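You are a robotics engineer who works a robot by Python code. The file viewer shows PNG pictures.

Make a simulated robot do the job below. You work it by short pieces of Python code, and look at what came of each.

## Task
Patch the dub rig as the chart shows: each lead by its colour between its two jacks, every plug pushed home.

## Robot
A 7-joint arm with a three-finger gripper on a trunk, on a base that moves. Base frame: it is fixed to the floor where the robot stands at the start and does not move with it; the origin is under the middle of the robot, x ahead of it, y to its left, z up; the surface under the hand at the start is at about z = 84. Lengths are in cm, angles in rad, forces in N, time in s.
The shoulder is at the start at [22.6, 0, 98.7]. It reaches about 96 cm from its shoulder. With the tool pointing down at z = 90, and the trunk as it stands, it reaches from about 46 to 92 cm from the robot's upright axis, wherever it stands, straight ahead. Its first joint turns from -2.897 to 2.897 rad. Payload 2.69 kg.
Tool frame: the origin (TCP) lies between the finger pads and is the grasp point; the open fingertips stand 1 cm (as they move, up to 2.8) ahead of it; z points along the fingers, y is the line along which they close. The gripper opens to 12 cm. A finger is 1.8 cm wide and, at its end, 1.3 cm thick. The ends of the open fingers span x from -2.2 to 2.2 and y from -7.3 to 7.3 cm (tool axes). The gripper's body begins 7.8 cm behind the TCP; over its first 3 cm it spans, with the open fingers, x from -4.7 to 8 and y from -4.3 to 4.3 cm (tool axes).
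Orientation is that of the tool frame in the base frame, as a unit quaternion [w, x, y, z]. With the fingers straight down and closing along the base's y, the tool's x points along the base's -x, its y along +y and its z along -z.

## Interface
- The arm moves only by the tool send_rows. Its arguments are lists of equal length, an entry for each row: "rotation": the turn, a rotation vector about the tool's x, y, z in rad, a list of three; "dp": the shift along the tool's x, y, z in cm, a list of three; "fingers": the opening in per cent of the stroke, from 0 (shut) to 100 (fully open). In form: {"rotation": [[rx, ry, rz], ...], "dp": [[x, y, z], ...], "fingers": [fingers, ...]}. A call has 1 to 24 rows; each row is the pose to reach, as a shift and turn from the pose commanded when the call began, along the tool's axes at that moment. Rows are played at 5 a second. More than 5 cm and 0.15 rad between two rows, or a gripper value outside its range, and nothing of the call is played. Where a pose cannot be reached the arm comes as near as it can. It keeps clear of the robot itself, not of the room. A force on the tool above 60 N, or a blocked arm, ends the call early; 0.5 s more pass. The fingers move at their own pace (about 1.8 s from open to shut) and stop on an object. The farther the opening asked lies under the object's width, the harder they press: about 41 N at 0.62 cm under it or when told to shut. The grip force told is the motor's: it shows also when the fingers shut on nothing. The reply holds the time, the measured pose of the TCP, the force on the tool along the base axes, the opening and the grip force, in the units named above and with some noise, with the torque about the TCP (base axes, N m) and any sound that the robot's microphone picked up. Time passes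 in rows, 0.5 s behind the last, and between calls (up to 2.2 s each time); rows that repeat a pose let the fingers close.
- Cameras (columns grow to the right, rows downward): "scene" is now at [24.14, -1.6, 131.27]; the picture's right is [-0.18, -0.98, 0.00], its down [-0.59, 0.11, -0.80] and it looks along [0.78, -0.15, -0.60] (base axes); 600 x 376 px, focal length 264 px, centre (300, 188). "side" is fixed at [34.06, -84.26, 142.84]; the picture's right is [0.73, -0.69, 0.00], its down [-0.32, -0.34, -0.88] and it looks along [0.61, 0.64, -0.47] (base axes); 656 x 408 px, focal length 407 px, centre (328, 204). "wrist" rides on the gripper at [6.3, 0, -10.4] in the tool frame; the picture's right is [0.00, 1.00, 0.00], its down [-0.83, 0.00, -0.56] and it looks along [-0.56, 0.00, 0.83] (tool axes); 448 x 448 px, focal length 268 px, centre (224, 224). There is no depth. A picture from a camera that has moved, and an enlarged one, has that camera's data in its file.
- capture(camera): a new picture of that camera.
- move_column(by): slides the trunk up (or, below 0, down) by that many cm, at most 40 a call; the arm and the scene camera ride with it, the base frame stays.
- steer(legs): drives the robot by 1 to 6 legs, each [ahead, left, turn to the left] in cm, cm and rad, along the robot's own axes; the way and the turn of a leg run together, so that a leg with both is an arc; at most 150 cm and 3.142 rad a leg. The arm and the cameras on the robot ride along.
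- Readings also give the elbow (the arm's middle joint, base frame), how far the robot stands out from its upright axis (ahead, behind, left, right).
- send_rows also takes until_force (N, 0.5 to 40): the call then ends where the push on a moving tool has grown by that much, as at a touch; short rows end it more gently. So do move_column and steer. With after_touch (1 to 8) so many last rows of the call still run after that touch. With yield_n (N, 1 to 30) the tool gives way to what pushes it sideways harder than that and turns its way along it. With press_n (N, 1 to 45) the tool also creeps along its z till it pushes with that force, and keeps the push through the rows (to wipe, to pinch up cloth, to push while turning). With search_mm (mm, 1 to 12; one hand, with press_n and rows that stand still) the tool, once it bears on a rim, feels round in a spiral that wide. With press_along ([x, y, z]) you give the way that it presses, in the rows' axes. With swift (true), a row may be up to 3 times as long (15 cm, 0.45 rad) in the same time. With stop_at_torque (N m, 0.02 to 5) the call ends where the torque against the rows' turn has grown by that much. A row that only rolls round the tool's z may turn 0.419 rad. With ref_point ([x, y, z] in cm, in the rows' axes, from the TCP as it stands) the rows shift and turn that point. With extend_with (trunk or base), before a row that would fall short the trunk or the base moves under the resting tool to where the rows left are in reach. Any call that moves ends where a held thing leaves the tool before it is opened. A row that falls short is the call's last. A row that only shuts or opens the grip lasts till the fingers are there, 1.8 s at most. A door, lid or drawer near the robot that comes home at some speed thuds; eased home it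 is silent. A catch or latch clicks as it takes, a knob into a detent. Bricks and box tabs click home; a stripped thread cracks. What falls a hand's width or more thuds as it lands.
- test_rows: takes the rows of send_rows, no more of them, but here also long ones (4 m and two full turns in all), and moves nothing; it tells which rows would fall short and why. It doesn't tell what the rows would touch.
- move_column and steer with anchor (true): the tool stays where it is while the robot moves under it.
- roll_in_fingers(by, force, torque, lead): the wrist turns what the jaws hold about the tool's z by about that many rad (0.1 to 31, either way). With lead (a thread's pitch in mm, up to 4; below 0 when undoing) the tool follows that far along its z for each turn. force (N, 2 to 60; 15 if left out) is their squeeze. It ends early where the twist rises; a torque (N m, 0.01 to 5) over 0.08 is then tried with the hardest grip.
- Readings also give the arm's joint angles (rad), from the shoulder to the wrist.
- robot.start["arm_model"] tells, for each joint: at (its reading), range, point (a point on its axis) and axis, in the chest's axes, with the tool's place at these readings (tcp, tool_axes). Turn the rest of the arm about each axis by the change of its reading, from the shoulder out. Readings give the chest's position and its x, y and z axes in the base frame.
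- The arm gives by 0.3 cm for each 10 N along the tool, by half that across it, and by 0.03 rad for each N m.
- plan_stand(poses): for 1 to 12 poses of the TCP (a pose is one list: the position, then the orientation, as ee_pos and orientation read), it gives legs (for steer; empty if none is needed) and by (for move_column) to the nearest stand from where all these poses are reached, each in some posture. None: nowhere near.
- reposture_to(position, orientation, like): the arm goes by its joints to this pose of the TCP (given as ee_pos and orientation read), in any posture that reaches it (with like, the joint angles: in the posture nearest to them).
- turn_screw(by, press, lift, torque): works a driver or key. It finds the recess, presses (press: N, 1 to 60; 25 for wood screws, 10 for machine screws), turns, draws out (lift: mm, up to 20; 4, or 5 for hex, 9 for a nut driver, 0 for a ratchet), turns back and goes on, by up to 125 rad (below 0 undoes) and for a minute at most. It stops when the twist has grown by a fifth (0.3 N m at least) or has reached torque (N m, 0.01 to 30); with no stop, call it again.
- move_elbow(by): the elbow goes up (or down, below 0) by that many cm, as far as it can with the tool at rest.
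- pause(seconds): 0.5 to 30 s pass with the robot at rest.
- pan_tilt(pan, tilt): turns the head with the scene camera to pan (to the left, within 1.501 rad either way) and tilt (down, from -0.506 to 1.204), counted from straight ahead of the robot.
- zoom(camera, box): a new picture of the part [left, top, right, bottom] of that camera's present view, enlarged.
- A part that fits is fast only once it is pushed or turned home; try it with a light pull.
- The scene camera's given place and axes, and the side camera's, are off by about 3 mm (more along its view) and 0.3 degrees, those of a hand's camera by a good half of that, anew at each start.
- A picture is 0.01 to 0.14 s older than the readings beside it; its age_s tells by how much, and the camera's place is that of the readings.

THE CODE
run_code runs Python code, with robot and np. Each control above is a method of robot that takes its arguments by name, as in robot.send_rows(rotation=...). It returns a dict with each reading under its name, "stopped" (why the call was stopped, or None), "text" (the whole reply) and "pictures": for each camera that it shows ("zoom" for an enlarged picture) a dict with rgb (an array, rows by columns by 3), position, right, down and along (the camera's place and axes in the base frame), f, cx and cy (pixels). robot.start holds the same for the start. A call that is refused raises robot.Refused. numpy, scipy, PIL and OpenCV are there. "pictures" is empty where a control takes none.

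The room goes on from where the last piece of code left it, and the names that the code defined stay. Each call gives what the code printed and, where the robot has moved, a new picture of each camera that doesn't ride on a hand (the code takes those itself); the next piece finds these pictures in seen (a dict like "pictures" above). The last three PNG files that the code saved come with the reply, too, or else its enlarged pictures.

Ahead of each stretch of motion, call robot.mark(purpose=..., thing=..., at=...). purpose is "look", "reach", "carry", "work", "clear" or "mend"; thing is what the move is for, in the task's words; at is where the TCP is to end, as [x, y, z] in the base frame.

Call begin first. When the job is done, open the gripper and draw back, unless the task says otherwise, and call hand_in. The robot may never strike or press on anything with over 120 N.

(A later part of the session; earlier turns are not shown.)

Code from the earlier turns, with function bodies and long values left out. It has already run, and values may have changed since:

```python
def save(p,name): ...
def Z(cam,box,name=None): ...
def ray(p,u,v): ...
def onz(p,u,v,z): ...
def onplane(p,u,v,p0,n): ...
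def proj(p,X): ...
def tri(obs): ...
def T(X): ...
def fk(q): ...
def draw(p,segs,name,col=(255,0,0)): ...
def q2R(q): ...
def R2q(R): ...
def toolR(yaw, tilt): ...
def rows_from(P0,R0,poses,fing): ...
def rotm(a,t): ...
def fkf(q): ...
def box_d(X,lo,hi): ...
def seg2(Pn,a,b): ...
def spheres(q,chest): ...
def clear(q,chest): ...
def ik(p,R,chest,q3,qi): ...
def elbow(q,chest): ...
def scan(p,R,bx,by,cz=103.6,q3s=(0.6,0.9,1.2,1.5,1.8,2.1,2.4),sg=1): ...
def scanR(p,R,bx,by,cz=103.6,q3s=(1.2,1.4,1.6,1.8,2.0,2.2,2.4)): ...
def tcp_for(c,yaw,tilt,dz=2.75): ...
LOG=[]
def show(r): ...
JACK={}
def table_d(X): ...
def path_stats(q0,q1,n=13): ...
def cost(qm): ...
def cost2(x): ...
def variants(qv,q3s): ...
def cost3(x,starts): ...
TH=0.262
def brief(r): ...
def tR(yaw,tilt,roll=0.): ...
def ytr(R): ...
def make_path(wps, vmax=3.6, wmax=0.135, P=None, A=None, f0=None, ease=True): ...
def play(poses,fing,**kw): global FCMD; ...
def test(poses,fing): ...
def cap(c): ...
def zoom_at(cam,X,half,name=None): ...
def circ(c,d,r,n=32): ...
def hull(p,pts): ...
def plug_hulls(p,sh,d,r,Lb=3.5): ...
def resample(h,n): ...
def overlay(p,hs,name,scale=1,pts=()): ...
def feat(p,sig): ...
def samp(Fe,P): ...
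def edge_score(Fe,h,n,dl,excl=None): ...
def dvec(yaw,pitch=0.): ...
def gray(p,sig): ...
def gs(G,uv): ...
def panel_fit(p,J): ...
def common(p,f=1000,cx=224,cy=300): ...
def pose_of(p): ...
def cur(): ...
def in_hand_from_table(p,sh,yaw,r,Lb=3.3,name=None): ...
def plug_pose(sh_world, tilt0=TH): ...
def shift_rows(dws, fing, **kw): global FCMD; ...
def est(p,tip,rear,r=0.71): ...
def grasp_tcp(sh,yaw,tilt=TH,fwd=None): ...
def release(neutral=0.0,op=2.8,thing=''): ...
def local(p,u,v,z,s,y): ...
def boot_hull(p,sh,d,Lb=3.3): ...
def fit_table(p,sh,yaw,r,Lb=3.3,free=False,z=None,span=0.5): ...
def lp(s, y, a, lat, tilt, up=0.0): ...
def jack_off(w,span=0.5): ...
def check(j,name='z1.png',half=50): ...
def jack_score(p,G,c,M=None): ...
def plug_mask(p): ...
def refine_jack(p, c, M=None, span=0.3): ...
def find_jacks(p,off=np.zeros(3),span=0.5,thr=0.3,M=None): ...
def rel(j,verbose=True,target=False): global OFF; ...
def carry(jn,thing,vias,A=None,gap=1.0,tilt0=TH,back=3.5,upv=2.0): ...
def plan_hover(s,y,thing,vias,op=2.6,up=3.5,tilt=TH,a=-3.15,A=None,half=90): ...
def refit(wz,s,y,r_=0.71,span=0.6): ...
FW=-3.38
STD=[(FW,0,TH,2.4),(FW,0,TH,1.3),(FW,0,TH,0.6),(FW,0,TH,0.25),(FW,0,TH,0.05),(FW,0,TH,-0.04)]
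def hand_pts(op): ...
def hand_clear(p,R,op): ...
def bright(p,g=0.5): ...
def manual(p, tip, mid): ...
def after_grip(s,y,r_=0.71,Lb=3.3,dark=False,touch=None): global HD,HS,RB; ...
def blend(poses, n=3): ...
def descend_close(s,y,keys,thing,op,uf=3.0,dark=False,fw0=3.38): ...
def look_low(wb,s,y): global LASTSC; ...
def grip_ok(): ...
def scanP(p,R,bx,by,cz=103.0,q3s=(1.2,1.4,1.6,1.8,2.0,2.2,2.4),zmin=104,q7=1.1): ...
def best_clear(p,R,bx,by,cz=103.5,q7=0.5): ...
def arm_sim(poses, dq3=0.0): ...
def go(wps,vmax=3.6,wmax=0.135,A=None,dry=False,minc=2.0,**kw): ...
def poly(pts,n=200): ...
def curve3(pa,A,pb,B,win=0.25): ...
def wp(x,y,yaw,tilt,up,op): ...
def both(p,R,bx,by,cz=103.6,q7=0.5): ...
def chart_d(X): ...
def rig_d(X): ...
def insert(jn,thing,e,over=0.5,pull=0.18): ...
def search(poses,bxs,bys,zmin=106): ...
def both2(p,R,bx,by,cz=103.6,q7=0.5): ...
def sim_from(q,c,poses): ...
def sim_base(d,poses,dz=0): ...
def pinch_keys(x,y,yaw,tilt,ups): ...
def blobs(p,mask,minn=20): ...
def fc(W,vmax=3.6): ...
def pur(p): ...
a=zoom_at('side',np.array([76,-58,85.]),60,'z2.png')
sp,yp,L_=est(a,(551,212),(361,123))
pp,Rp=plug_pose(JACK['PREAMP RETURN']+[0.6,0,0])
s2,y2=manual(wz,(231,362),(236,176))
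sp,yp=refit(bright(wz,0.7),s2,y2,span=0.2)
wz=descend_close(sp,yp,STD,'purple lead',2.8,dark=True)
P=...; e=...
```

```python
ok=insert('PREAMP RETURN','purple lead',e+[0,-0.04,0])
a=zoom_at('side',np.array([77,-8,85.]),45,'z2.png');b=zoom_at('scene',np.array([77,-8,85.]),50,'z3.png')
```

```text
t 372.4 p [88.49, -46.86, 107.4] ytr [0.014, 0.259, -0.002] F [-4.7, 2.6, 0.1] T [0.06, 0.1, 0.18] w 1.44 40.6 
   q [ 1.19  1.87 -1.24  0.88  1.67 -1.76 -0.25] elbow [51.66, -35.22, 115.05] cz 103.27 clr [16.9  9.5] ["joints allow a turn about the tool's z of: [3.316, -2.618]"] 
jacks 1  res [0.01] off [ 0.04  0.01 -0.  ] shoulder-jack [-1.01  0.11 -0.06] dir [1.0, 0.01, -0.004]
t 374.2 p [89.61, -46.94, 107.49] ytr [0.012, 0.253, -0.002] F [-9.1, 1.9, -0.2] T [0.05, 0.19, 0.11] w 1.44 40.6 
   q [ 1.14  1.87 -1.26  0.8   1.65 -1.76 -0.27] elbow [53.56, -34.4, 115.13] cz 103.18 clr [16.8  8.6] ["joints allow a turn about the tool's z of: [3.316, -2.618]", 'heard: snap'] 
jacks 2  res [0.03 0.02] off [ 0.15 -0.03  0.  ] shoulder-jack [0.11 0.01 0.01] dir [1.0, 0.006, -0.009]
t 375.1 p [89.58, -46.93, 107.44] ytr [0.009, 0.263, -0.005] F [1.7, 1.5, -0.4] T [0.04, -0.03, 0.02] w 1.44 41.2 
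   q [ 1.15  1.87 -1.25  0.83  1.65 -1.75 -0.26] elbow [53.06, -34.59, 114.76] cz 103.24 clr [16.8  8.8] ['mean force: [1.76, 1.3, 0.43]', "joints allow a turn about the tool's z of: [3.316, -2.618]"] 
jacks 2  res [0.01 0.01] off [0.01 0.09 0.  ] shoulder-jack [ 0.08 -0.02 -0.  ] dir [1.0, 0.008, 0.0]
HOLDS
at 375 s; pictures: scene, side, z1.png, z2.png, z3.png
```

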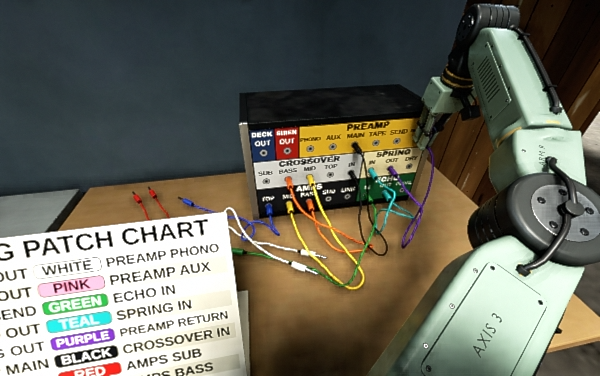

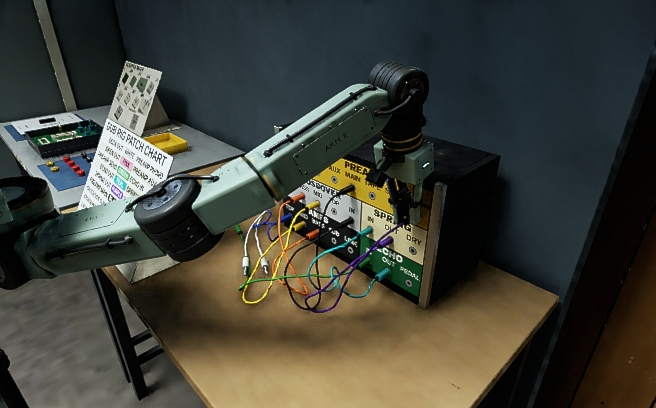

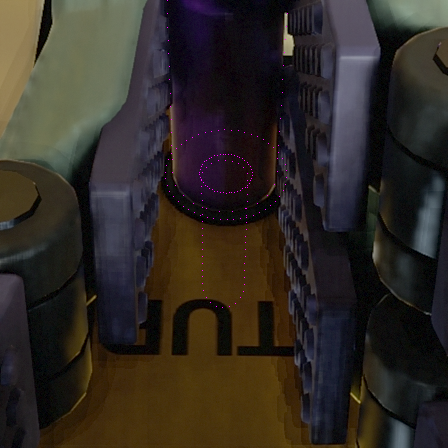

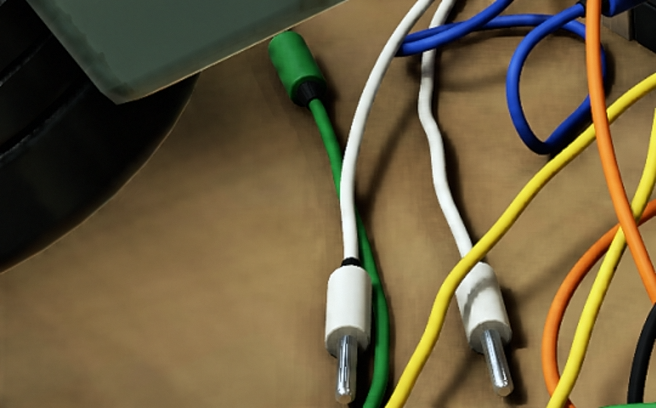

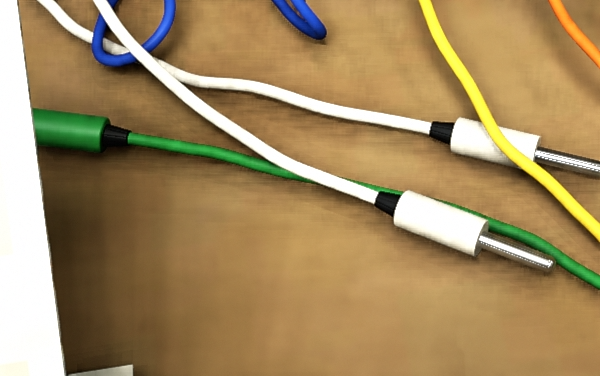

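```python
rear=tri([(a,306,88),(b,107,133)]);print(rear, onz(a,306,88,84.71),onz(a,283,40,84.71),onz(b,107,133,84.71),onz(b,35,126,84.71))
print('green lead',[onz(b,u,v,84.2).round(1)[:2].tolist() for u,v in [(130,138),(200,150),(270,170),(400,197),(490,225),(540,243),(598,283)]])
print('white near',tri([(a,349,275),(b,395,208)]),tri([(a,344,402),(b,553,265)]),'strand',tri([(a,348,190),(b,280,163)]),tri([(a,372,85),(b,170,83)]))
yg=np.arctan2(*(onz(b,35,126,84.71)-onz(b,107,133,84.71))[[1,0]]);sg=onz(b,107,133,84.71)+dvec(yg)*3.3;print(sg,yg)
pl,Rl=lp(sg,yg,FW,0,TH,0);print(pl,hand_clear(pl,Rl,2.8))
for bx,by in [(13.1,-4.9),(16,-10),(19,-14),(22,-16),(24.5,-19)]: print(bx,by,both2(pl,Rl,bx,by,103.3,-0.3))
```

```text
(array([80.99, -0.61, 84.84]), [0.19, 0.19]) [80.84 -0.61 84.71] [82.09  2.92 84.71] [81.35 -0.57 84.71] [82.24  2.32 84.71]
green lead [[81.4, -1.4], [80.2, -4.2], [78.7, -6.9], [76.5, -11.9], [74.6, -15.1], [73.4, -16.8], [71.3, -18.6]]
white near (array([ 75.56, -11.54,  84.67]), [0.08, 0.08]) (array([ 71.87, -16.98,  84.56]), [0.21, 0.21]) strand (array([78.33, -7.35, 84.8 ]), [0.14, 0.14]) (array([82.23, -3.3 , 85.75]), [0.29, 0.29])
[82.32  2.58 84.71] 1.2713757680546696
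[81.25 -0.62 87.31] (7.4, 6.9)
13.1 -4.9 [(110, 6.7, 6.5), (120, 6.8, 6.7)]
16 -10 [(111, 6.6, 6.4), (122, 6.7, 6.5)]
19 -14 [(112, 6.6, 6.2)]
22 -16 [(114, 6.6, 6.2)]
24.5 -19 [(115, 6.7, 6.2)]
at 375 s; pictures: none, as the robot has not moved
```

```python
sg=np.array([82.15,2.5,84.71]);yg=1.24
release(0.08,2.8,'purple lead');P,R=cur()
wz=plan_hover(sg,yg,'green lead',[(P+[-1.8,0,3],(0,TH,0),2.8),(np.array([82,-40,113.]),(0.15,TH,0),2.7),(np.array([78.5,-22,110.]),(0.65,TH,0),2.5),(np.array([79.5,-7,101.]),(1.1,TH,0),2.4)],op=2.4,a=FW,up=4.0,half=110)
```

```text
t 376.1 p [89.51, -47.11, 107.52] ytr [0.009, 0.263, -0.005] F [-0.3, -0.3, 1.4] T [-0.02, 0.02, -0.01] w 2.77 0.1 
   q [ 1.15  1.87 -1.25  0.81  1.65 -1.76 -0.27] elbow [53.2, -34.67, 114.92] cz 103.24 clr [16.8  8.9] ["joints allow a turn about the tool's z of: [3.316, -2.618]"] 
rows 20 hand rig/chart [0.4 7. ] arm chart/rig [6.9 7. ] elbow z end 104.8
t 380.6 p [81.43, -0.66, 91.34] ytr [1.229, 0.264, 0.005] F [0.3, 0.0, 0.0] T [0.05, -0.02, 0.01] w 2.48 0.0 
   q [ 1.03  1.61 -1.31  2.    1.79 -1.53 -0.23] elbow [57.55, -34.07, 105.34] cz 103.16 clr [7.3 6.6] ["joints allow a turn about the tool's z of: [3.491, -2.793]"]
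at 381 s; pictures: scene, side, z1.png
```

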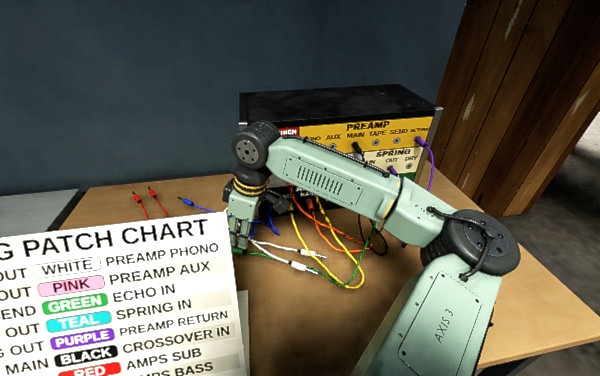

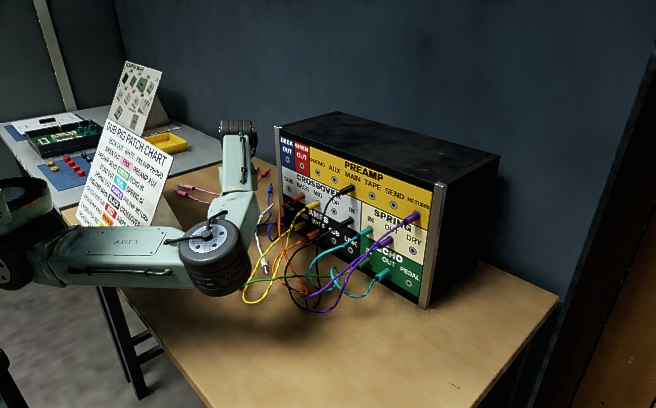

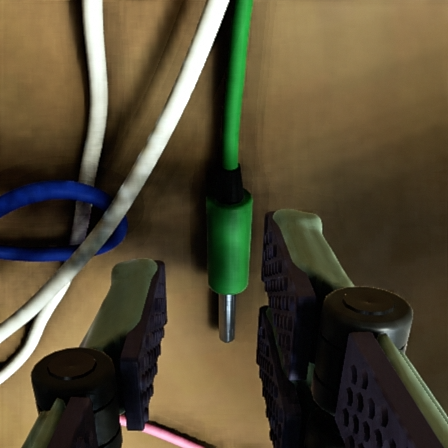

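```python
s2,y2=manual(wz,(227,342),(229,200));sg,yg=refit(bright(wz,0.7),s2,y2,span=0.2);print(s2,y2)
print('blue',local(wz,127,230,85.3,sg,yg),'white',[local(wz,u,v,z,sg,yg).round(2).tolist() for u,v,z in [(146,180,85.9),(120,222,86.3),(95,255,86.6),(70,283,87)]])
```

```text
plug [82.15  3.01 84.71] 1.237 score 8.9
[82.17  3.06 84.71] 1.2447041654191282
blue [-2.68 -3.18] white [[-4.71, -2.36], [-3.65, -3.17], [-2.73, -3.99], [-2.01, -4.79]]
at 381 s; pictures: z1.png
```

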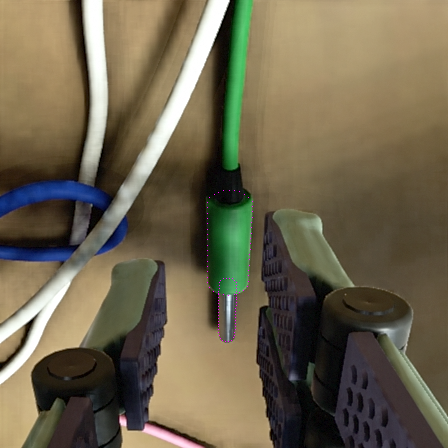

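```python
keys=[(a_,0.18,t_,u_) for a_,_,t_,u_ in STD]
wz=descend_close(sg,yg,keys,'green lead',2.4,dark=True)
print(wz is not None and grip_ok())
```

```text
t 383.1 p [80.85, -0.01, 87.35] ytr [1.232, 0.262, -0.001] F [0.0, -0.2, -0.1] T [0.02, 0.0, -0.03] w 2.48 0.0 
   q [ 1.04  1.56 -1.38  2.05  1.7  -1.49 -0.2 ] elbow [57.37, -33.93, 103.44] cz 103.16 clr [5.7 7.3] ["joints allow a turn about the tool's z of: [3.316, -2.793]"] 
forward 3.49 left -0.24 dyaw 0.002 up 0.08 score 8.1
t 384.2 p [80.85, -0.01, 87.34] ytr [1.232, 0.262, -0.001] F [-0.6, -0.1, -0.4] T [0.0, -0.05, 0.0] w 1.47 40.9 
   q [ 1.04  1.56 -1.38  2.05  1.7  -1.49 -0.2 ] elbow [57.37, -33.93, 103.44] cz 103.16 clr [5.7 7.3] ['mean force: [-0.23, -0.23, -0.18]', "joints allow a turn about the tool's z of: [3.316, -2.793]"] 
HS [-2.67 -0.03  3.42] HD [-0.966, 0.004, 0.257] P [80.7  -0.08 87.33] forward 3.46
True
at 384 s; pictures: scene, side, z3.png, z2.png
```

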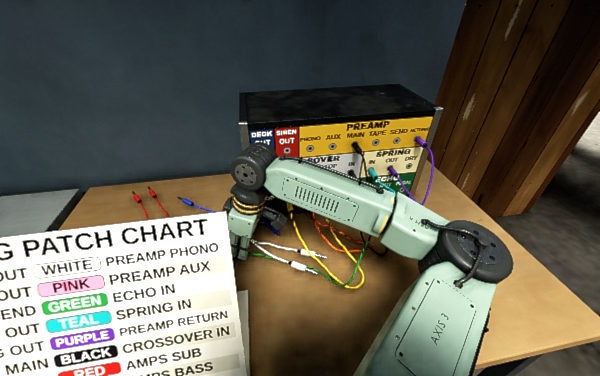

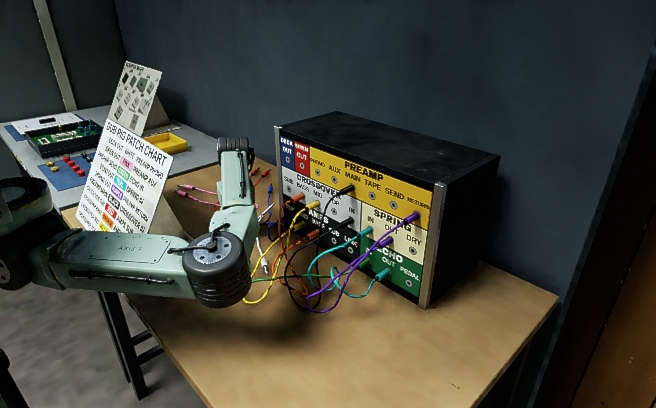

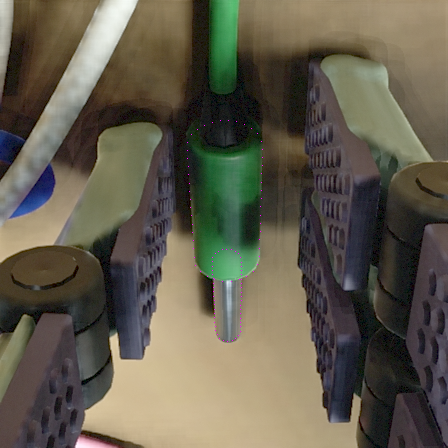

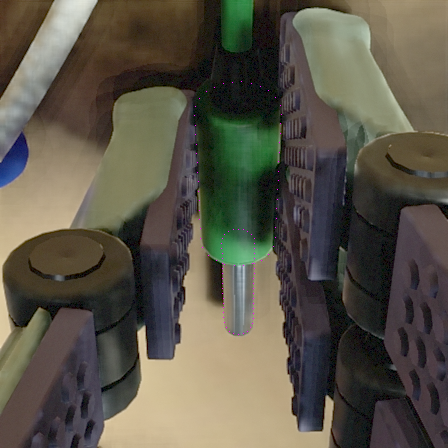

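```python
P,R=cur();print(P,ytr(R),LOG[-1]['width'],grip_ok())
robot.mark(purpose='carry',thing='green lead',at=plug_pose(JACK['PREAMP SEND'])[0].tolist())
W=[(P+[-1.6,-0.8,3.0],(1.2,TH,0),0),(np.array([74.5,-8,95]),(1.0,TH,0),0),(np.array([67.5,-17,99.5]),(0.65,TH,0),0),(np.array([68,-28,104.5]),(0.35,TH,0),0)]
t,o,q=fc(W,2.8);print(t[:150],o.min(0).round(1),o[:,3].max().round(2),q)
r=go(W,vmax=2.8)
a=zoom_at('side',np.array([74,-20,90.]),90,'z2.png');b=zoom_at('scene',np.array([77,-12,87.]),90,'z3.png')
```

```text
[80.7  -0.08 87.35] [ 1.24  0.26 -0.  ] 1.47 True
every row is in reach [  4.6   7.6 103.8   0.   99.   12.2] 0.01 [ 1.75  1.69 -0.96  2.04  1.97 -1.78  0.08]
rows 16 hand rig/chart [8.4 4.5] arm chart/rig [4.6 7.6] elbow z end 109.6
t 387.8 p [68.05, -27.98, 104.6] ytr [0.349, 0.257, 0.002] F [0.8, 0.8, 1.1] T [0.02, 0.0, 0.01] w 1.47 41.1 
   q [ 1.79  1.75 -0.99  2.05  2.01 -1.72  0.05] elbow [31.12, -40.19, 111.37] cz 103.41 clr [16.9 25.4] ["joints allow a turn about the tool's z of: [1.222, -3.142]"]
at 388 s; pictures: scene, side, z2.png, z3.png
```

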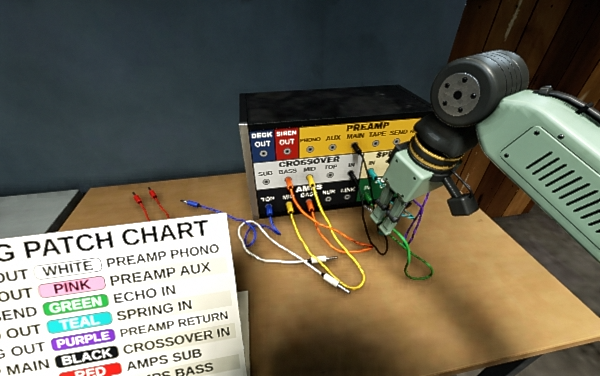

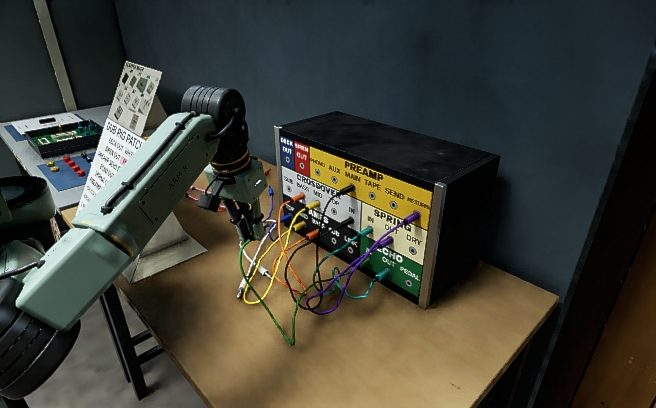

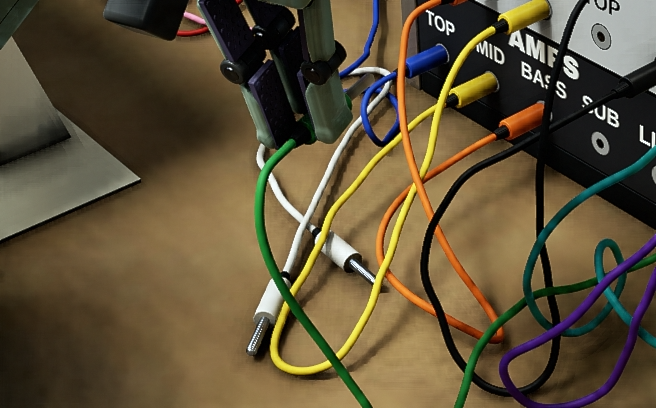

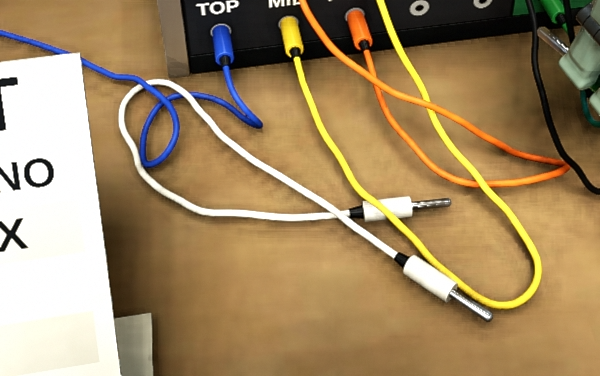

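```python
e=carry('PREAMP SEND','green lead',[(np.array([74.5,-36,109.5]),(0.15,TH,0),0)],back=3.5,upv=2.0)
zoom_at('side',JACK['PREAMP SEND']+[-6,0,-4],50,'z2.png');
```

```text
rows 10 hand rig/chart [ 4.  22.9] arm chart/rig [16.8 11.3] elbow z end 115.8
t 390.2 p [85.56, -41.22, 107.4] ytr [-0.015, 0.261, -0.006] F [-0.1, -0.3, 0.2] T [-0.05, 0.02, 0.0] w 1.47 41.0 
   q [ 1.36  1.89 -1.25  1.25  1.78 -1.7   0.01] elbow [46.44, -37.48, 115.68] cz 103.37 clr [16.9 11.5] ["joints allow a turn about the tool's z of: [2.269, -2.967]"] 
jacks 5 T res [0.06 0.05 0.02 0.07 0.01] off [0.23 0.09 0.03] shoulder-jack [-3.94 -0.   -0.  ] dir [1.0, -0.006, 0.002]
at 390 s; pictures: scene, side, z1.png, z2.png
```

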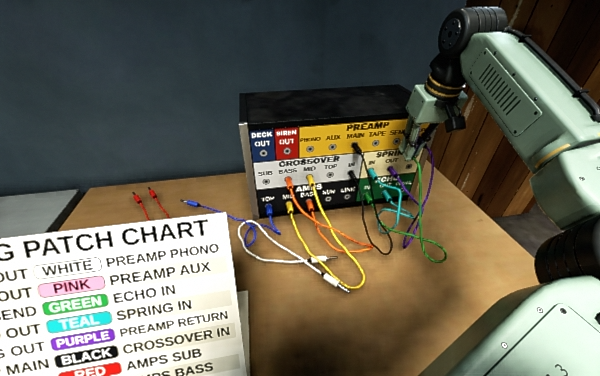

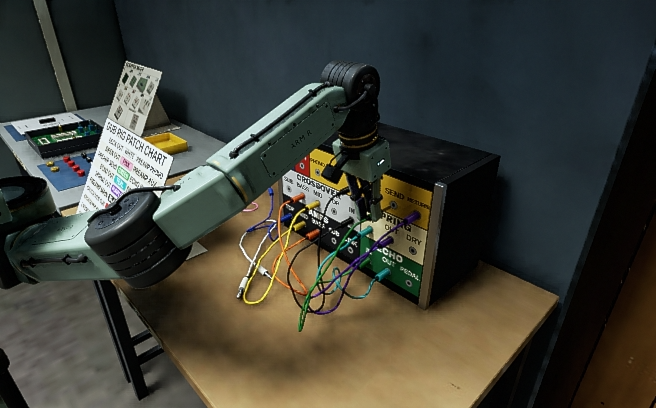

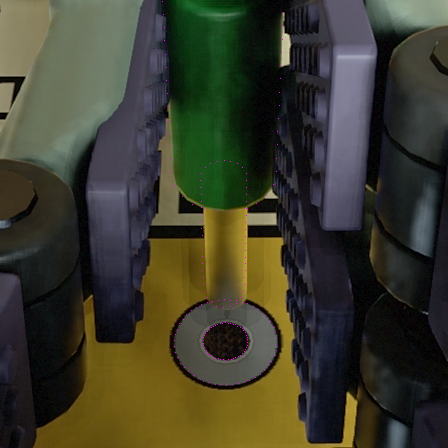

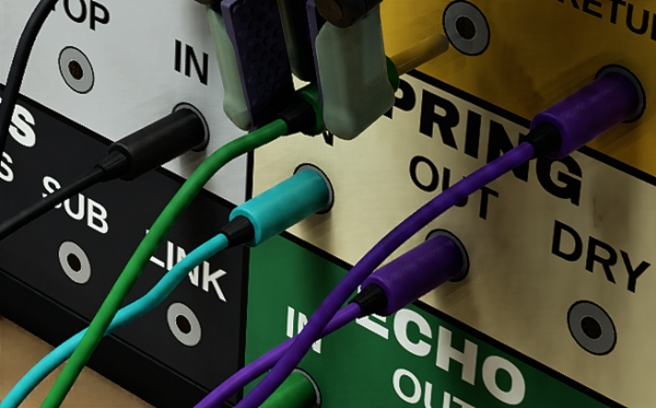

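```python
ok=insert('PREAMP SEND','green lead',e)
a=zoom_at('side',np.array([92,18,85.]),65,'z2.png');b=zoom_at('scene',np.array([88,-4,85.]),70,'z3.png')
```

```text
t 392.1 p [88.28, -41.19, 107.68] ytr [-0.017, 0.257, -0.004] F [-2.6, 1.0, -0.2] T [0.0, 0.1, 0.04] w 1.47 41.1 
   q [ 1.26  1.89 -1.27  1.13  1.76 -1.71 -0.03] elbow [49.55, -36.31, 115.47] cz 103.37 clr [16.9  9.6] ["joints allow a turn about the tool's z of: [2.967, -2.967]"] 
jacks 4  res [0.08 0.04 0.02 0.06] off [ 0.14 -0.01  0.  ] shoulder-jack [-1.25 -0.01  0.04] dir [1.0, -0.005, -0.001]
t 393.8 p [89.65, -41.14, 107.41] ytr [-0.012, 0.251, -0.0] F [-10.4, 2.0, 0.4] T [0.05, 0.22, 0.12] w 1.47 41.0 
   q [ 1.22  1.91 -1.3   1.06  1.76 -1.71 -0.05] elbow [51.09, -35.08, 115.95] cz 103.38 clr [16.9  8.8] ["joints allow a turn about the tool's z of: [2.967, -2.967]", 'heard: snap'] 
jacks 5  res [0.04 0.07 0.06 0.02 0.08] off [0.19 0.   0.06] shoulder-jack [0.04 0.01 0.09] dir [1.0, -0.003, -0.006]
t 394.7 p [89.64, -41.21, 107.46] ytr [-0.012, 0.265, -0.002] F [2.6, 1.4, -0.2] T [0.03, -0.09, 0.06] w 1.47 40.7 
   q [ 1.23  1.9  -1.29  1.09  1.76 -1.7  -0.05] elbow [50.76, -35.64, 116.02] cz 103.4 clr [16.8  8.9] ['mean force: [2.95, 1.64, 0.36]', "joints allow a turn about the tool's z of: [2.967, -2.967]"] 
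jacks 5  res [0.03 0.05 0.04 0.02 0.06] off [ 0.19  0.   -0.02] shoulder-jack [ 0.06 -0.01  0.05] dir [1.0, -0.003, 0.005]
HOLDS
at 395 s; pictures: scene, side, z1.png, z2.png, z3.png
```

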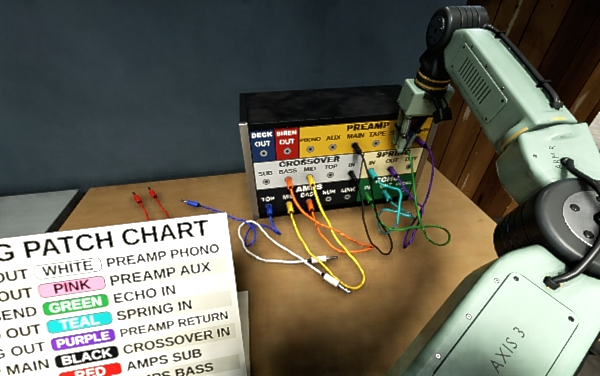

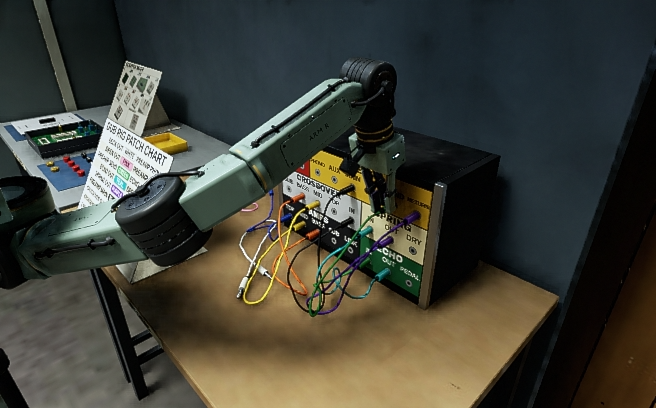

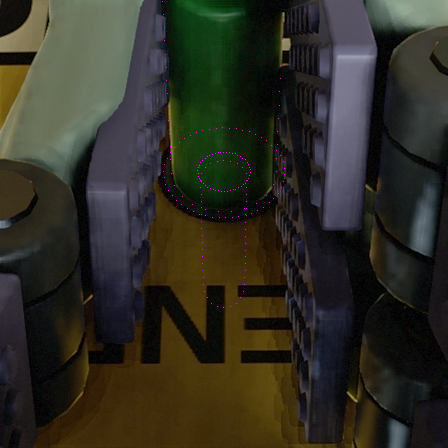

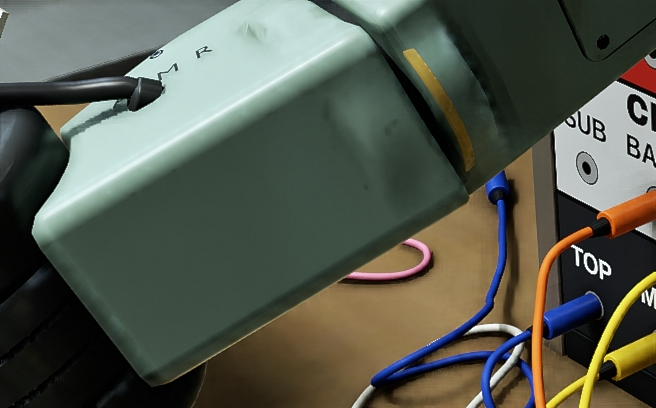

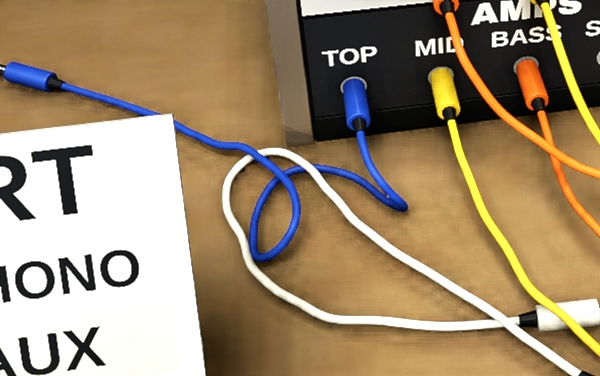

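```python
print('B',[onz(b,u,v,84.2).round(1)[:2].tolist() for u,v in [(228,190),(245,255),(262,280),(295,302),(335,320),(420,322),(490,324),(522,321)]])
print('A',[onz(b,u,v,84.4).round(1)[:2].tolist() for u,v in [(315,172),(345,210),(400,255),(500,315)]],'blueU',onz(b,260,260,84.5).round(1),'blueL',est(b,(-8,64),(52,82)))
def fc2(W,vmax=3.6,P0=None):
    t,o,q=fc(W,vmax);print(t[:160],'min chart,rig,elbz,err,hang,table',o.min(0).round(1),'err',o[:,3].max().round(2),q);return o
V=lambda *x:np.array(x,float)
W0=[(cur()[0]+[-1.8,0,3],(0,TH,0),2.8),(V(81,-34,113),(-0.3,TH,0),2.6),(V(77,-18,109),(-1.0,0.2,0),2.4),(V(77.5,-6,99),(-1.6,0.12,0),2.2),wp(77.7,-4.5,-1.8,0.09,0,2.0)]
W1=[(V(80,3,96),(-1.6,0.15,0),0),(V(82,10,110),(-1.1,0.45,0),0),(V(81,9,127),(-0.55,0.9,0),0),(V(78.5,3,140),(0,1.25,0),0)]
W2=[(V(68,-10,138),(0.7,1.38,0),0),(V(58,-17,131),(1.1,1.25,0),0),(V(58,-25,122),(1.05,1.0,0),0),(V(58,-32,111),(1.0,0.7,0),0),(V(58,-39,101),(1.1,0.5,0),0),(V(57,-50,89),(1.3,0.2,0),0)]
fc2(W0);fc2(W0+W1);o=fc2(W0+W1+W2);print(o[-30::2].round(1).tolist())
```

```text
B [[89.4, 0.5], [83.9, -0.5], [81.8, -1.4], [79.9, -3.2], [78.3, -5.4], [77.3, -10.0], [76.5, -13.8], [76.3, -15.6]]
A [[89.8, -5.0], [86.2, -6.6], [82.1, -9.5], [76.8, -14.4]] blueU [83.1 -1.4 84.5] blueL (array([103.06,  14.88,  84.71]), np.float64(1.0083322023860288), np.float64(5.219466307486693))
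every row is in reach min chart,rig,elbz,err,hang,table [  4.8   7.7 116.2   0.   36.4  15.5] err 0.02 [ 1.    2.06 -1.67  2.07  1.94 -1.35  2.8 ]
would fall short: row 17, 18, 19, 20, 21, 22, 23, 24 (row 17: joint 2, 6 at its end (1 is at the shoulder); short by 1.7 cm and 0.07 rad; another posture of the min chart,rig,elbz,err,hang,table [  5.    7.4 116.2   0.   24.   16.6] err 8.56 [ 0.78  2.09 -0.52  1.85  1.18 -1.88  1.  ]
would fall short: row 11, 12, 13, 14, 15 (row 11: joint 2, 6 at its end (1 is at the shoulder); short by 6.0 cm and 0.244 rad; another posture of the arm reache min chart,rig,elbz,err,hang,table [ 4.9  7.3 98.9  0.   7.7  9.6] err 8.52 [ 1.96  1.41 -1.19  1.65  1.65 -1.97 -1.59]
[[15.3, 25.6, 125.2, 6.2, 26.0, 16.9], [16.5, 27.5, 125.7, 1.1, 25.3, 16.9], [16.6, 26.9, 122.0, 0.0, 22.8, 16.9], [16.3, 25.6, 115.4, 0.0, 21.9, 16.9], [15.7, 25.5, 109.9, 0.0, 20.4, 16.0], [15.4, 25.8, 107.0, 0.0, 14.3, 14.6], [15.3, 26.3, 105.3, 0.0, 8.3, 13.4], [16.6, 32.1, 101.5, 0.1, 9.3, 10.2], [16.6, 41.3, 99.4, 0.2, 14.5, 10.8], [16.6, 39.5, 99.3, 0.2, 19.9, 14.2], [16.6, 37.5, 100.0, 0.1, 23.9, 16.9], [16.6, 35.3, 100.3, 0.0, 26.5, 16.9], [16.6, 33.6, 100.4, 0.0, 99.0, 16.9], [16.6, 32.6, 99.7, 0.0, 99.0, 16.9], [16.6, 31.6, 98.9, 0.0, 99.0, 16.9]]
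at 395 s; pictures: scene, side
```

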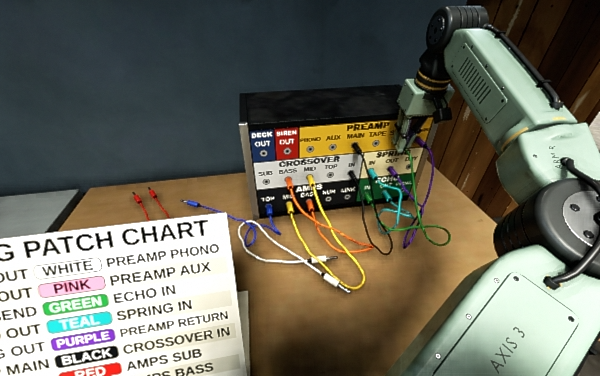

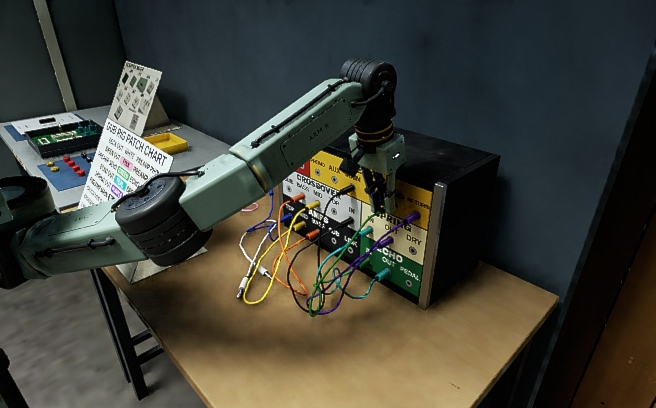

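```python
W0=[(cur()[0]+[-1.8,0,3],(0,TH,0),2.8),(V(81,-36,113),(0.15,TH,0),2.6),(V(77.5,-20,109),(0.55,0.2,0),2.4),(V(78.5,-7,99),(0.85,0.12,0),2.2),wp(79.3,-4.0,0.95,0.09,0,2.0)]
W1=[(V(80.5,2.5,95),(1.05,0.15,0),0),(V(82.5,10,108),(1.0,0.45,0),0),(V(82,9,125),(0.8,0.9,0),0),(V(78,2,138),(0.7,1.2,0),0)]
W2=[(V(69,-13,136),(0.95,1.25,0),0),(V(56,-22,129),(1.25,1.15,0),0),(V(56,-31,120),(1.3,0.9,0),0),(V(58,-39,109),(1.4,0.6,0),0),(V(61,-45,100),(1.5,0.35,0),0),(V(62,-42,89),(1.5,0.15,0),0)]
fc2(W0);fc2(W0+W1);o=fc2(W0+W1+W2);print(o[-34::2].round(1).tolist())
```

```text
every row is in reach min chart,rig,elbz,err,hang,table [  5.1   7.9 109.6   0.   37.4  15.5] err 0.01 [ 1.08  1.74 -1.47  2.08  1.76 -1.49  0.06]
every row is in reach min chart,rig,elbz,err,hang,table [  5.1   7.4 109.9   0.   32.8  16.3] err 0.01 [ 1.14  1.94 -0.52  1.79  1.89 -1.26  0.39]
every row is in reach min chart,rig,elbz,err,hang,table [  5.1   7.4 102.1   0.   11.9  12.7] err 1.35 [ 1.94  1.66 -1.4   1.85  1.85 -1.71 -1.55]
[[14.5, 16.9, 116.5, 0.0, 42.2, 16.9], [16.6, 21.7, 117.6, 0.0, 42.7, 16.9], [16.6, 26.8, 118.9, 0.0, 42.9, 16.9], [16.6, 31.7, 119.8, 0.0, 37.7, 16.9], [16.6, 33.9, 119.3, 0.0, 32.8, 16.9], [16.6, 35.2, 114.8, 0.0, 29.6, 16.9], [16.6, 36.1, 110.6, 0.0, 26.3, 16.9], [16.6, 37.3, 107.6, 0.0, 22.9, 15.8], [16.6, 38.8, 105.3, 0.0, 16.7, 14.2], [16.6, 40.1, 102.9, 0.0, 11.9, 12.7], [16.6, 41.1, 102.9, 1.0, 15.3, 15.3], [16.6, 38.9, 108.1, 1.3, 22.0, 16.9], [16.6, 35.8, 112.6, 0.5, 26.2, 16.9], [16.6, 32.4, 112.6, 0.0, 34.1, 16.9], [16.6, 28.8, 111.4, 0.0, 99.0, 16.9], [16.6, 26.9, 109.2, 0.0, 99.0, 16.9], [16.6, 25.9, 107.2, 0.0, 99.0, 16.9]]
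at 395 s; pictures: scene, side
```

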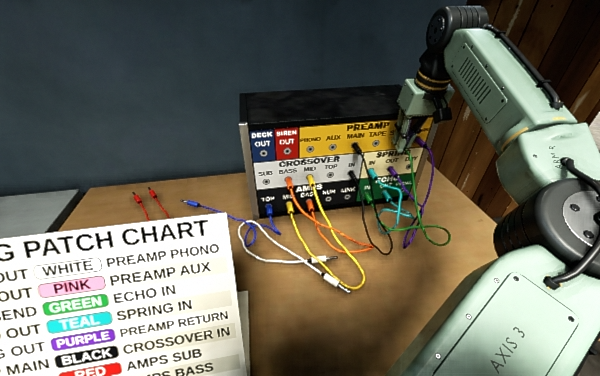

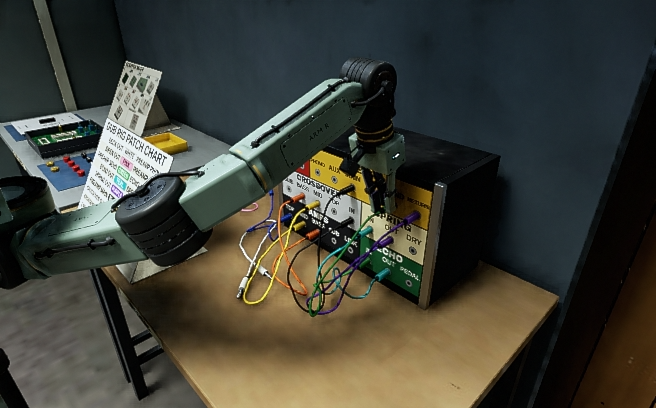

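```python
release(0.1,2.8,'green lead');P,R=cur()
robot.mark(purpose='reach',thing='white lead',at=wp(79.3,-4.0,0.95,0.09,0,2.0)[0].tolist())
r=go([(P+[-1.8,0,3],(0,TH,0),2.8),(V(81,-36,113),(0.15,TH,0),2.6),(V(77.5,-20,109),(0.55,0.2,0),2.4),(V(78.5,-7,99),(0.85,0.12,0),2.2),wp(79.3,-4.0,0.95,0.09,3.5,2.0)])
wz=zoom_at('wrist',V(79.3,-4,84.3),110,'z1.png');a=zoom_at('side',np.array([92,18,85.]),65,'z2.png')
```

```text
t 395.3 p [89.44, -41.21, 107.48] ytr [-0.011, 0.267, -0.005] F [0.2, 0.4, 0.5] T [-0.01, 0.02, -0.01] w 2.82 0.1 
   q [ 1.24  1.9  -1.29  1.09  1.76 -1.7  -0.04] elbow [50.52, -35.88, 115.95] cz 103.4 clr [16.8  8.9] ["joints allow a turn about the tool's z of: [2.967, -2.967]"] 
rows 18 hand rig/chart [0.5 5.7] arm chart/rig [5.7 8. ] elbow z end 111.2
t 399.4 p [79.54, -3.88, 90.64] ytr [0.944, 0.09, 0.006] F [-0.5, 1.1, -0.6] T [-0.01, 0.02, 0.02] w 2.07 0.1 
   q [ 1.07  1.76 -1.4   2.04  1.82 -1.54  0.06] elbow [56.17, -34.02, 110.66] cz 103.56 clr [6.1 7.7] ["joints allow a turn about the tool's z of: [2.967, -2.967]"]
at 399 s; pictures: scene, side, z1.png, z2.png
```

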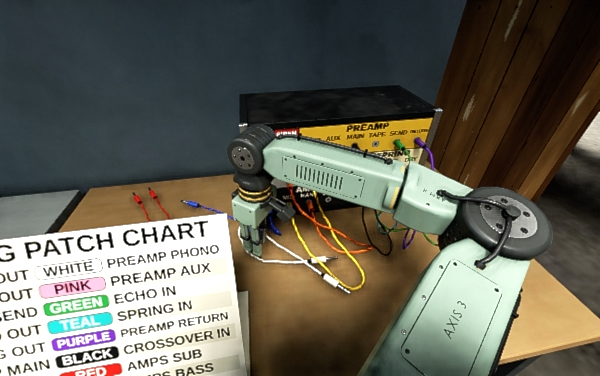

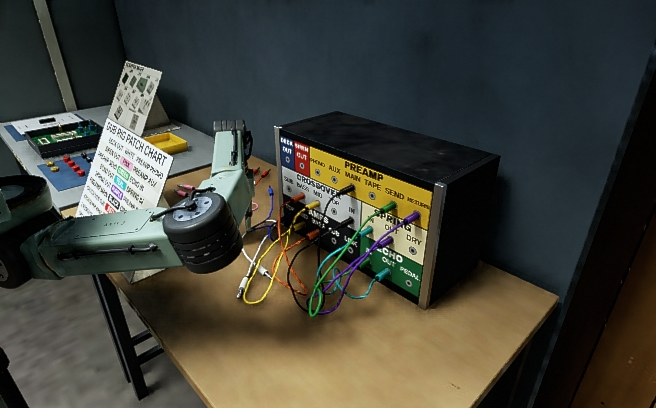

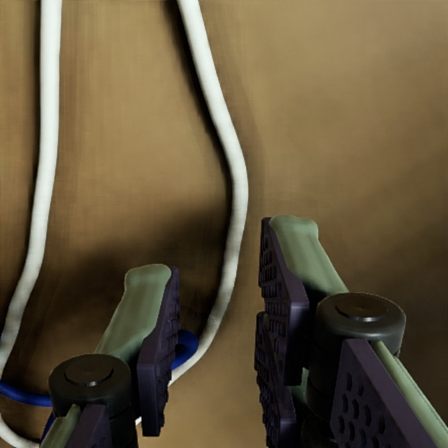

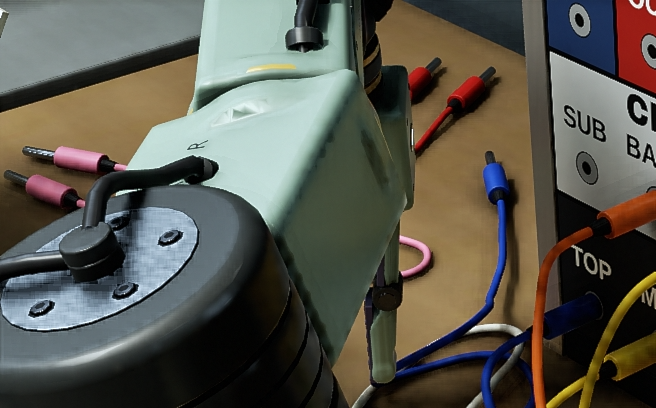

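```python
s0=V(79.3,-4.0,84.2)
pts=np.array([local(wz,u,v,84.25,s0,0.95) for u,v in [(216,100),(232,150),(240,190),(237,230),(230,275),(218,315),(203,345)]]);print(pts.round(2).tolist(),'blue',local(wz,195,345,84.5,s0,0.95))
lat=np.interp([-1.9,0,1.9],pts[:,0],pts[:,1]);print(lat)
c=s0+np.array([-np.sin(.95),np.cos(.95),0])*(lat.max()-0.3)+dvec(.95)*0.2
poses=blend(pinch_keys(c[0],c[1],0.95,0.09,[2.2,1.0,0.45,0.15,-0.1]),1)
r=play(poses,[2.0/12*100]*5,until_force=3)
wz=zoom_at('wrist',V(79.3,-4,84.3),80,'z1.png');print(pose_of(wz)[0])
```

```text
[[-3.53, -0.23], [-2.21, 0.22], [-1.05, 0.48], [0.22, 0.41], [1.81, 0.21], [3.39, -0.19], [4.68, -0.74]] blue [ 4.5  -1.02]
[0.29 0.42 0.19]
t 401.5 p [79.38, -3.65, 87.04] ytr [0.944, 0.089, 0.004] F [-0.1, 0.6, -0.3] T [0.0, 0.01, 0.01] w 2.07 0.0 
   q [ 1.06  1.73 -1.47  2.07  1.76 -1.49  0.08] elbow [56.55, -34.47, 109.43] cz 103.34 clr [5.1 7.8] ["joints allow a turn about the tool's z of: [2.967, -2.967]"] 
[79.25 -3.72 87.12]
at 401 s; pictures: scene, side, z1.png
```

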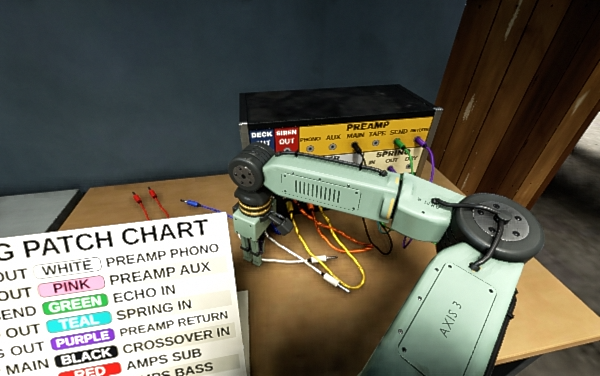

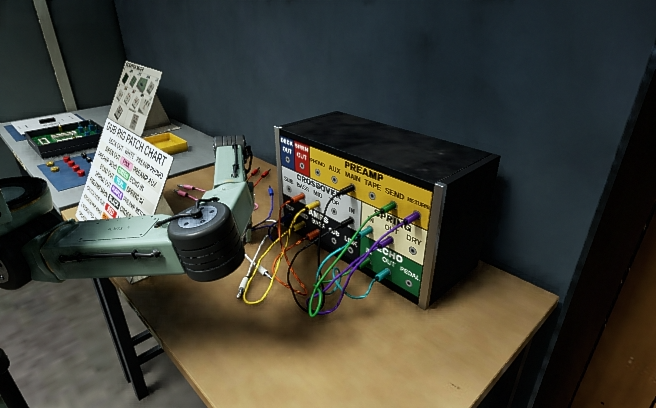

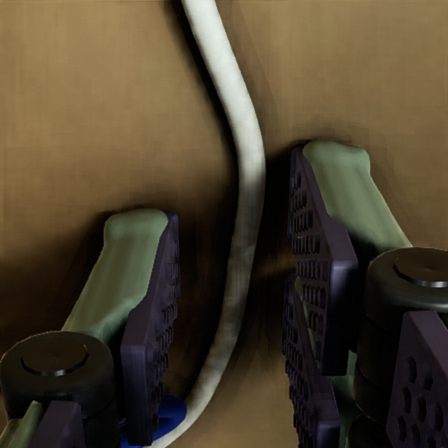

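```python
r=shift_rows([[-0.1,0.07,-0.14]]*3,[2.0/12*100-3,0,0])
if 0.25<r['width']<0.5:
    robot.mark(purpose='carry',thing='white lead',at=[62,-42,89])
    r=go([(V(79.6,-2,90),(1.0,0.1,0),0),(V(80.5,4,96),(1.05,0.15,0),0),(V(82.5,12,106),(1.0,0.4,0),0),(V(82.5,13,116),(0.9,0.65,0),0)],vmax=2.4)
    a=zoom_at('side',np.array([84,-2,92.]),85,'z2.png');b=zoom_at('scene',np.array([85,-3,90.]),85,'z3.png')
```

```text
t 402.7 p [79.25, -3.54, 86.91] ytr [0.946, 0.09, 0.005] F [-0.5, 0.2, 0.5] T [0.02, 0.01, -0.04] w 0.39 41.3 
   q [ 1.07  1.73 -1.47  2.08  1.76 -1.49  0.07] elbow [56.48, -34.54, 109.44] cz 103.34 clr [5.1 7.9] ['mean force: [-0.13, -0.12, 0.4]', "joints allow a turn about the tool's z of: [2.967, -2.967]"] 
rows 17 hand rig/chart [8.4 5.1] arm chart/rig [5.  7.6] elbow z end 118.2
t 406.5 p [82.57, 13.16, 115.95] ytr [0.9, 0.644, 0.003] F [-1.1, 0.3, -0.7] T [0.03, 0.03, 0.0] w 0.39 40.9 
   q [ 0.8   1.9  -0.95  1.82  1.89 -1.43  0.33] elbow [61.23, -26.98, 117.14] cz 103.35 clr [15.5 20.3] ["joints allow a turn about the tool's z of: [2.793, -3.316]"]
at 407 s; pictures: scene, side, z2.png, z3.png
```

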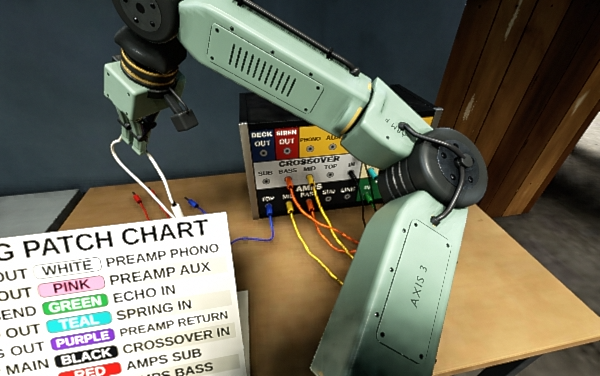

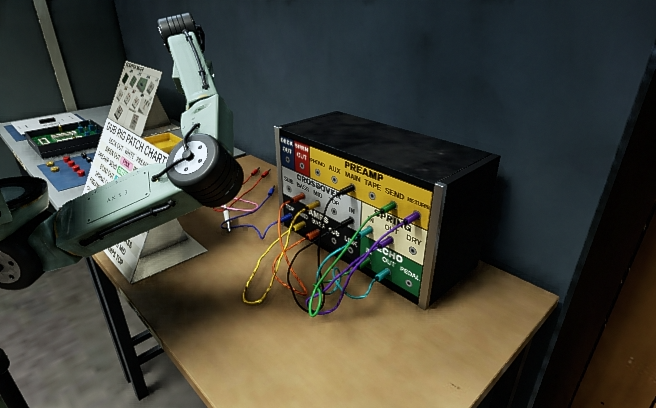

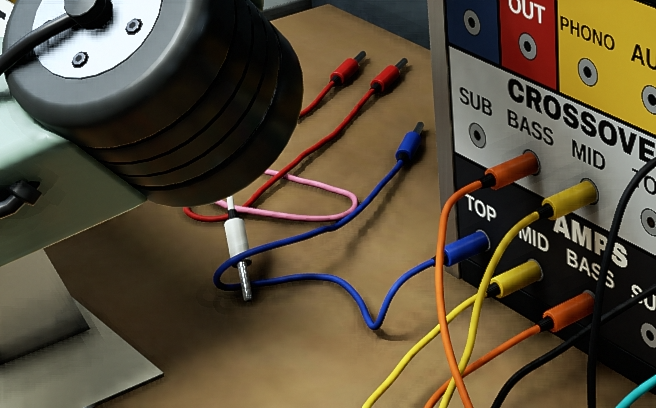

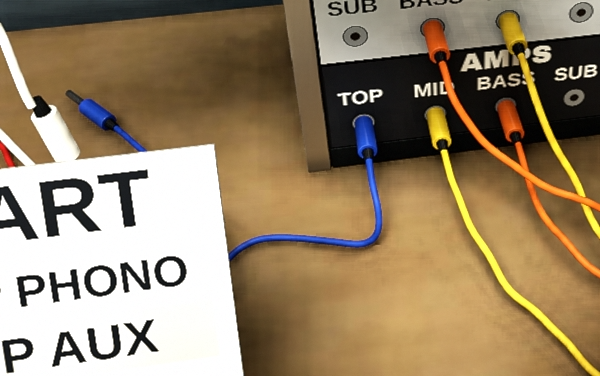

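```python
r=go([(V(81.5,10,126),(0.8,0.9,0),0),(V(78,2,137),(0.7,1.15,0),0)],vmax=2.2)
a=zoom_at('side',np.array([82,4,105.]),130,'z2.png');b=zoom_at('scene',np.array([82,4,105.]),130,'z3.png')
```

```text
rows 14 hand rig/chart [16.1 10.8] arm chart/rig [15.5 20.7] elbow z end 118.3
t 412.3 p [78.12, 2.1, 136.92] ytr [0.694, 1.153, 0.004] F [0.3, -0.4, -0.4] T [-0.01, 0.06, 0.02] w 0.39 41.0 
   q [ 1.06  1.91 -0.5   1.79  1.83 -1.37  0.42] elbow [53.52, -32.99, 118.13] cz 103.25 clr [16.8 31.8] ["joints allow a turn about the tool's z of: [2.094, -3.316]"]
at 413 s; pictures: scene, side, z2.png, z3.png
```

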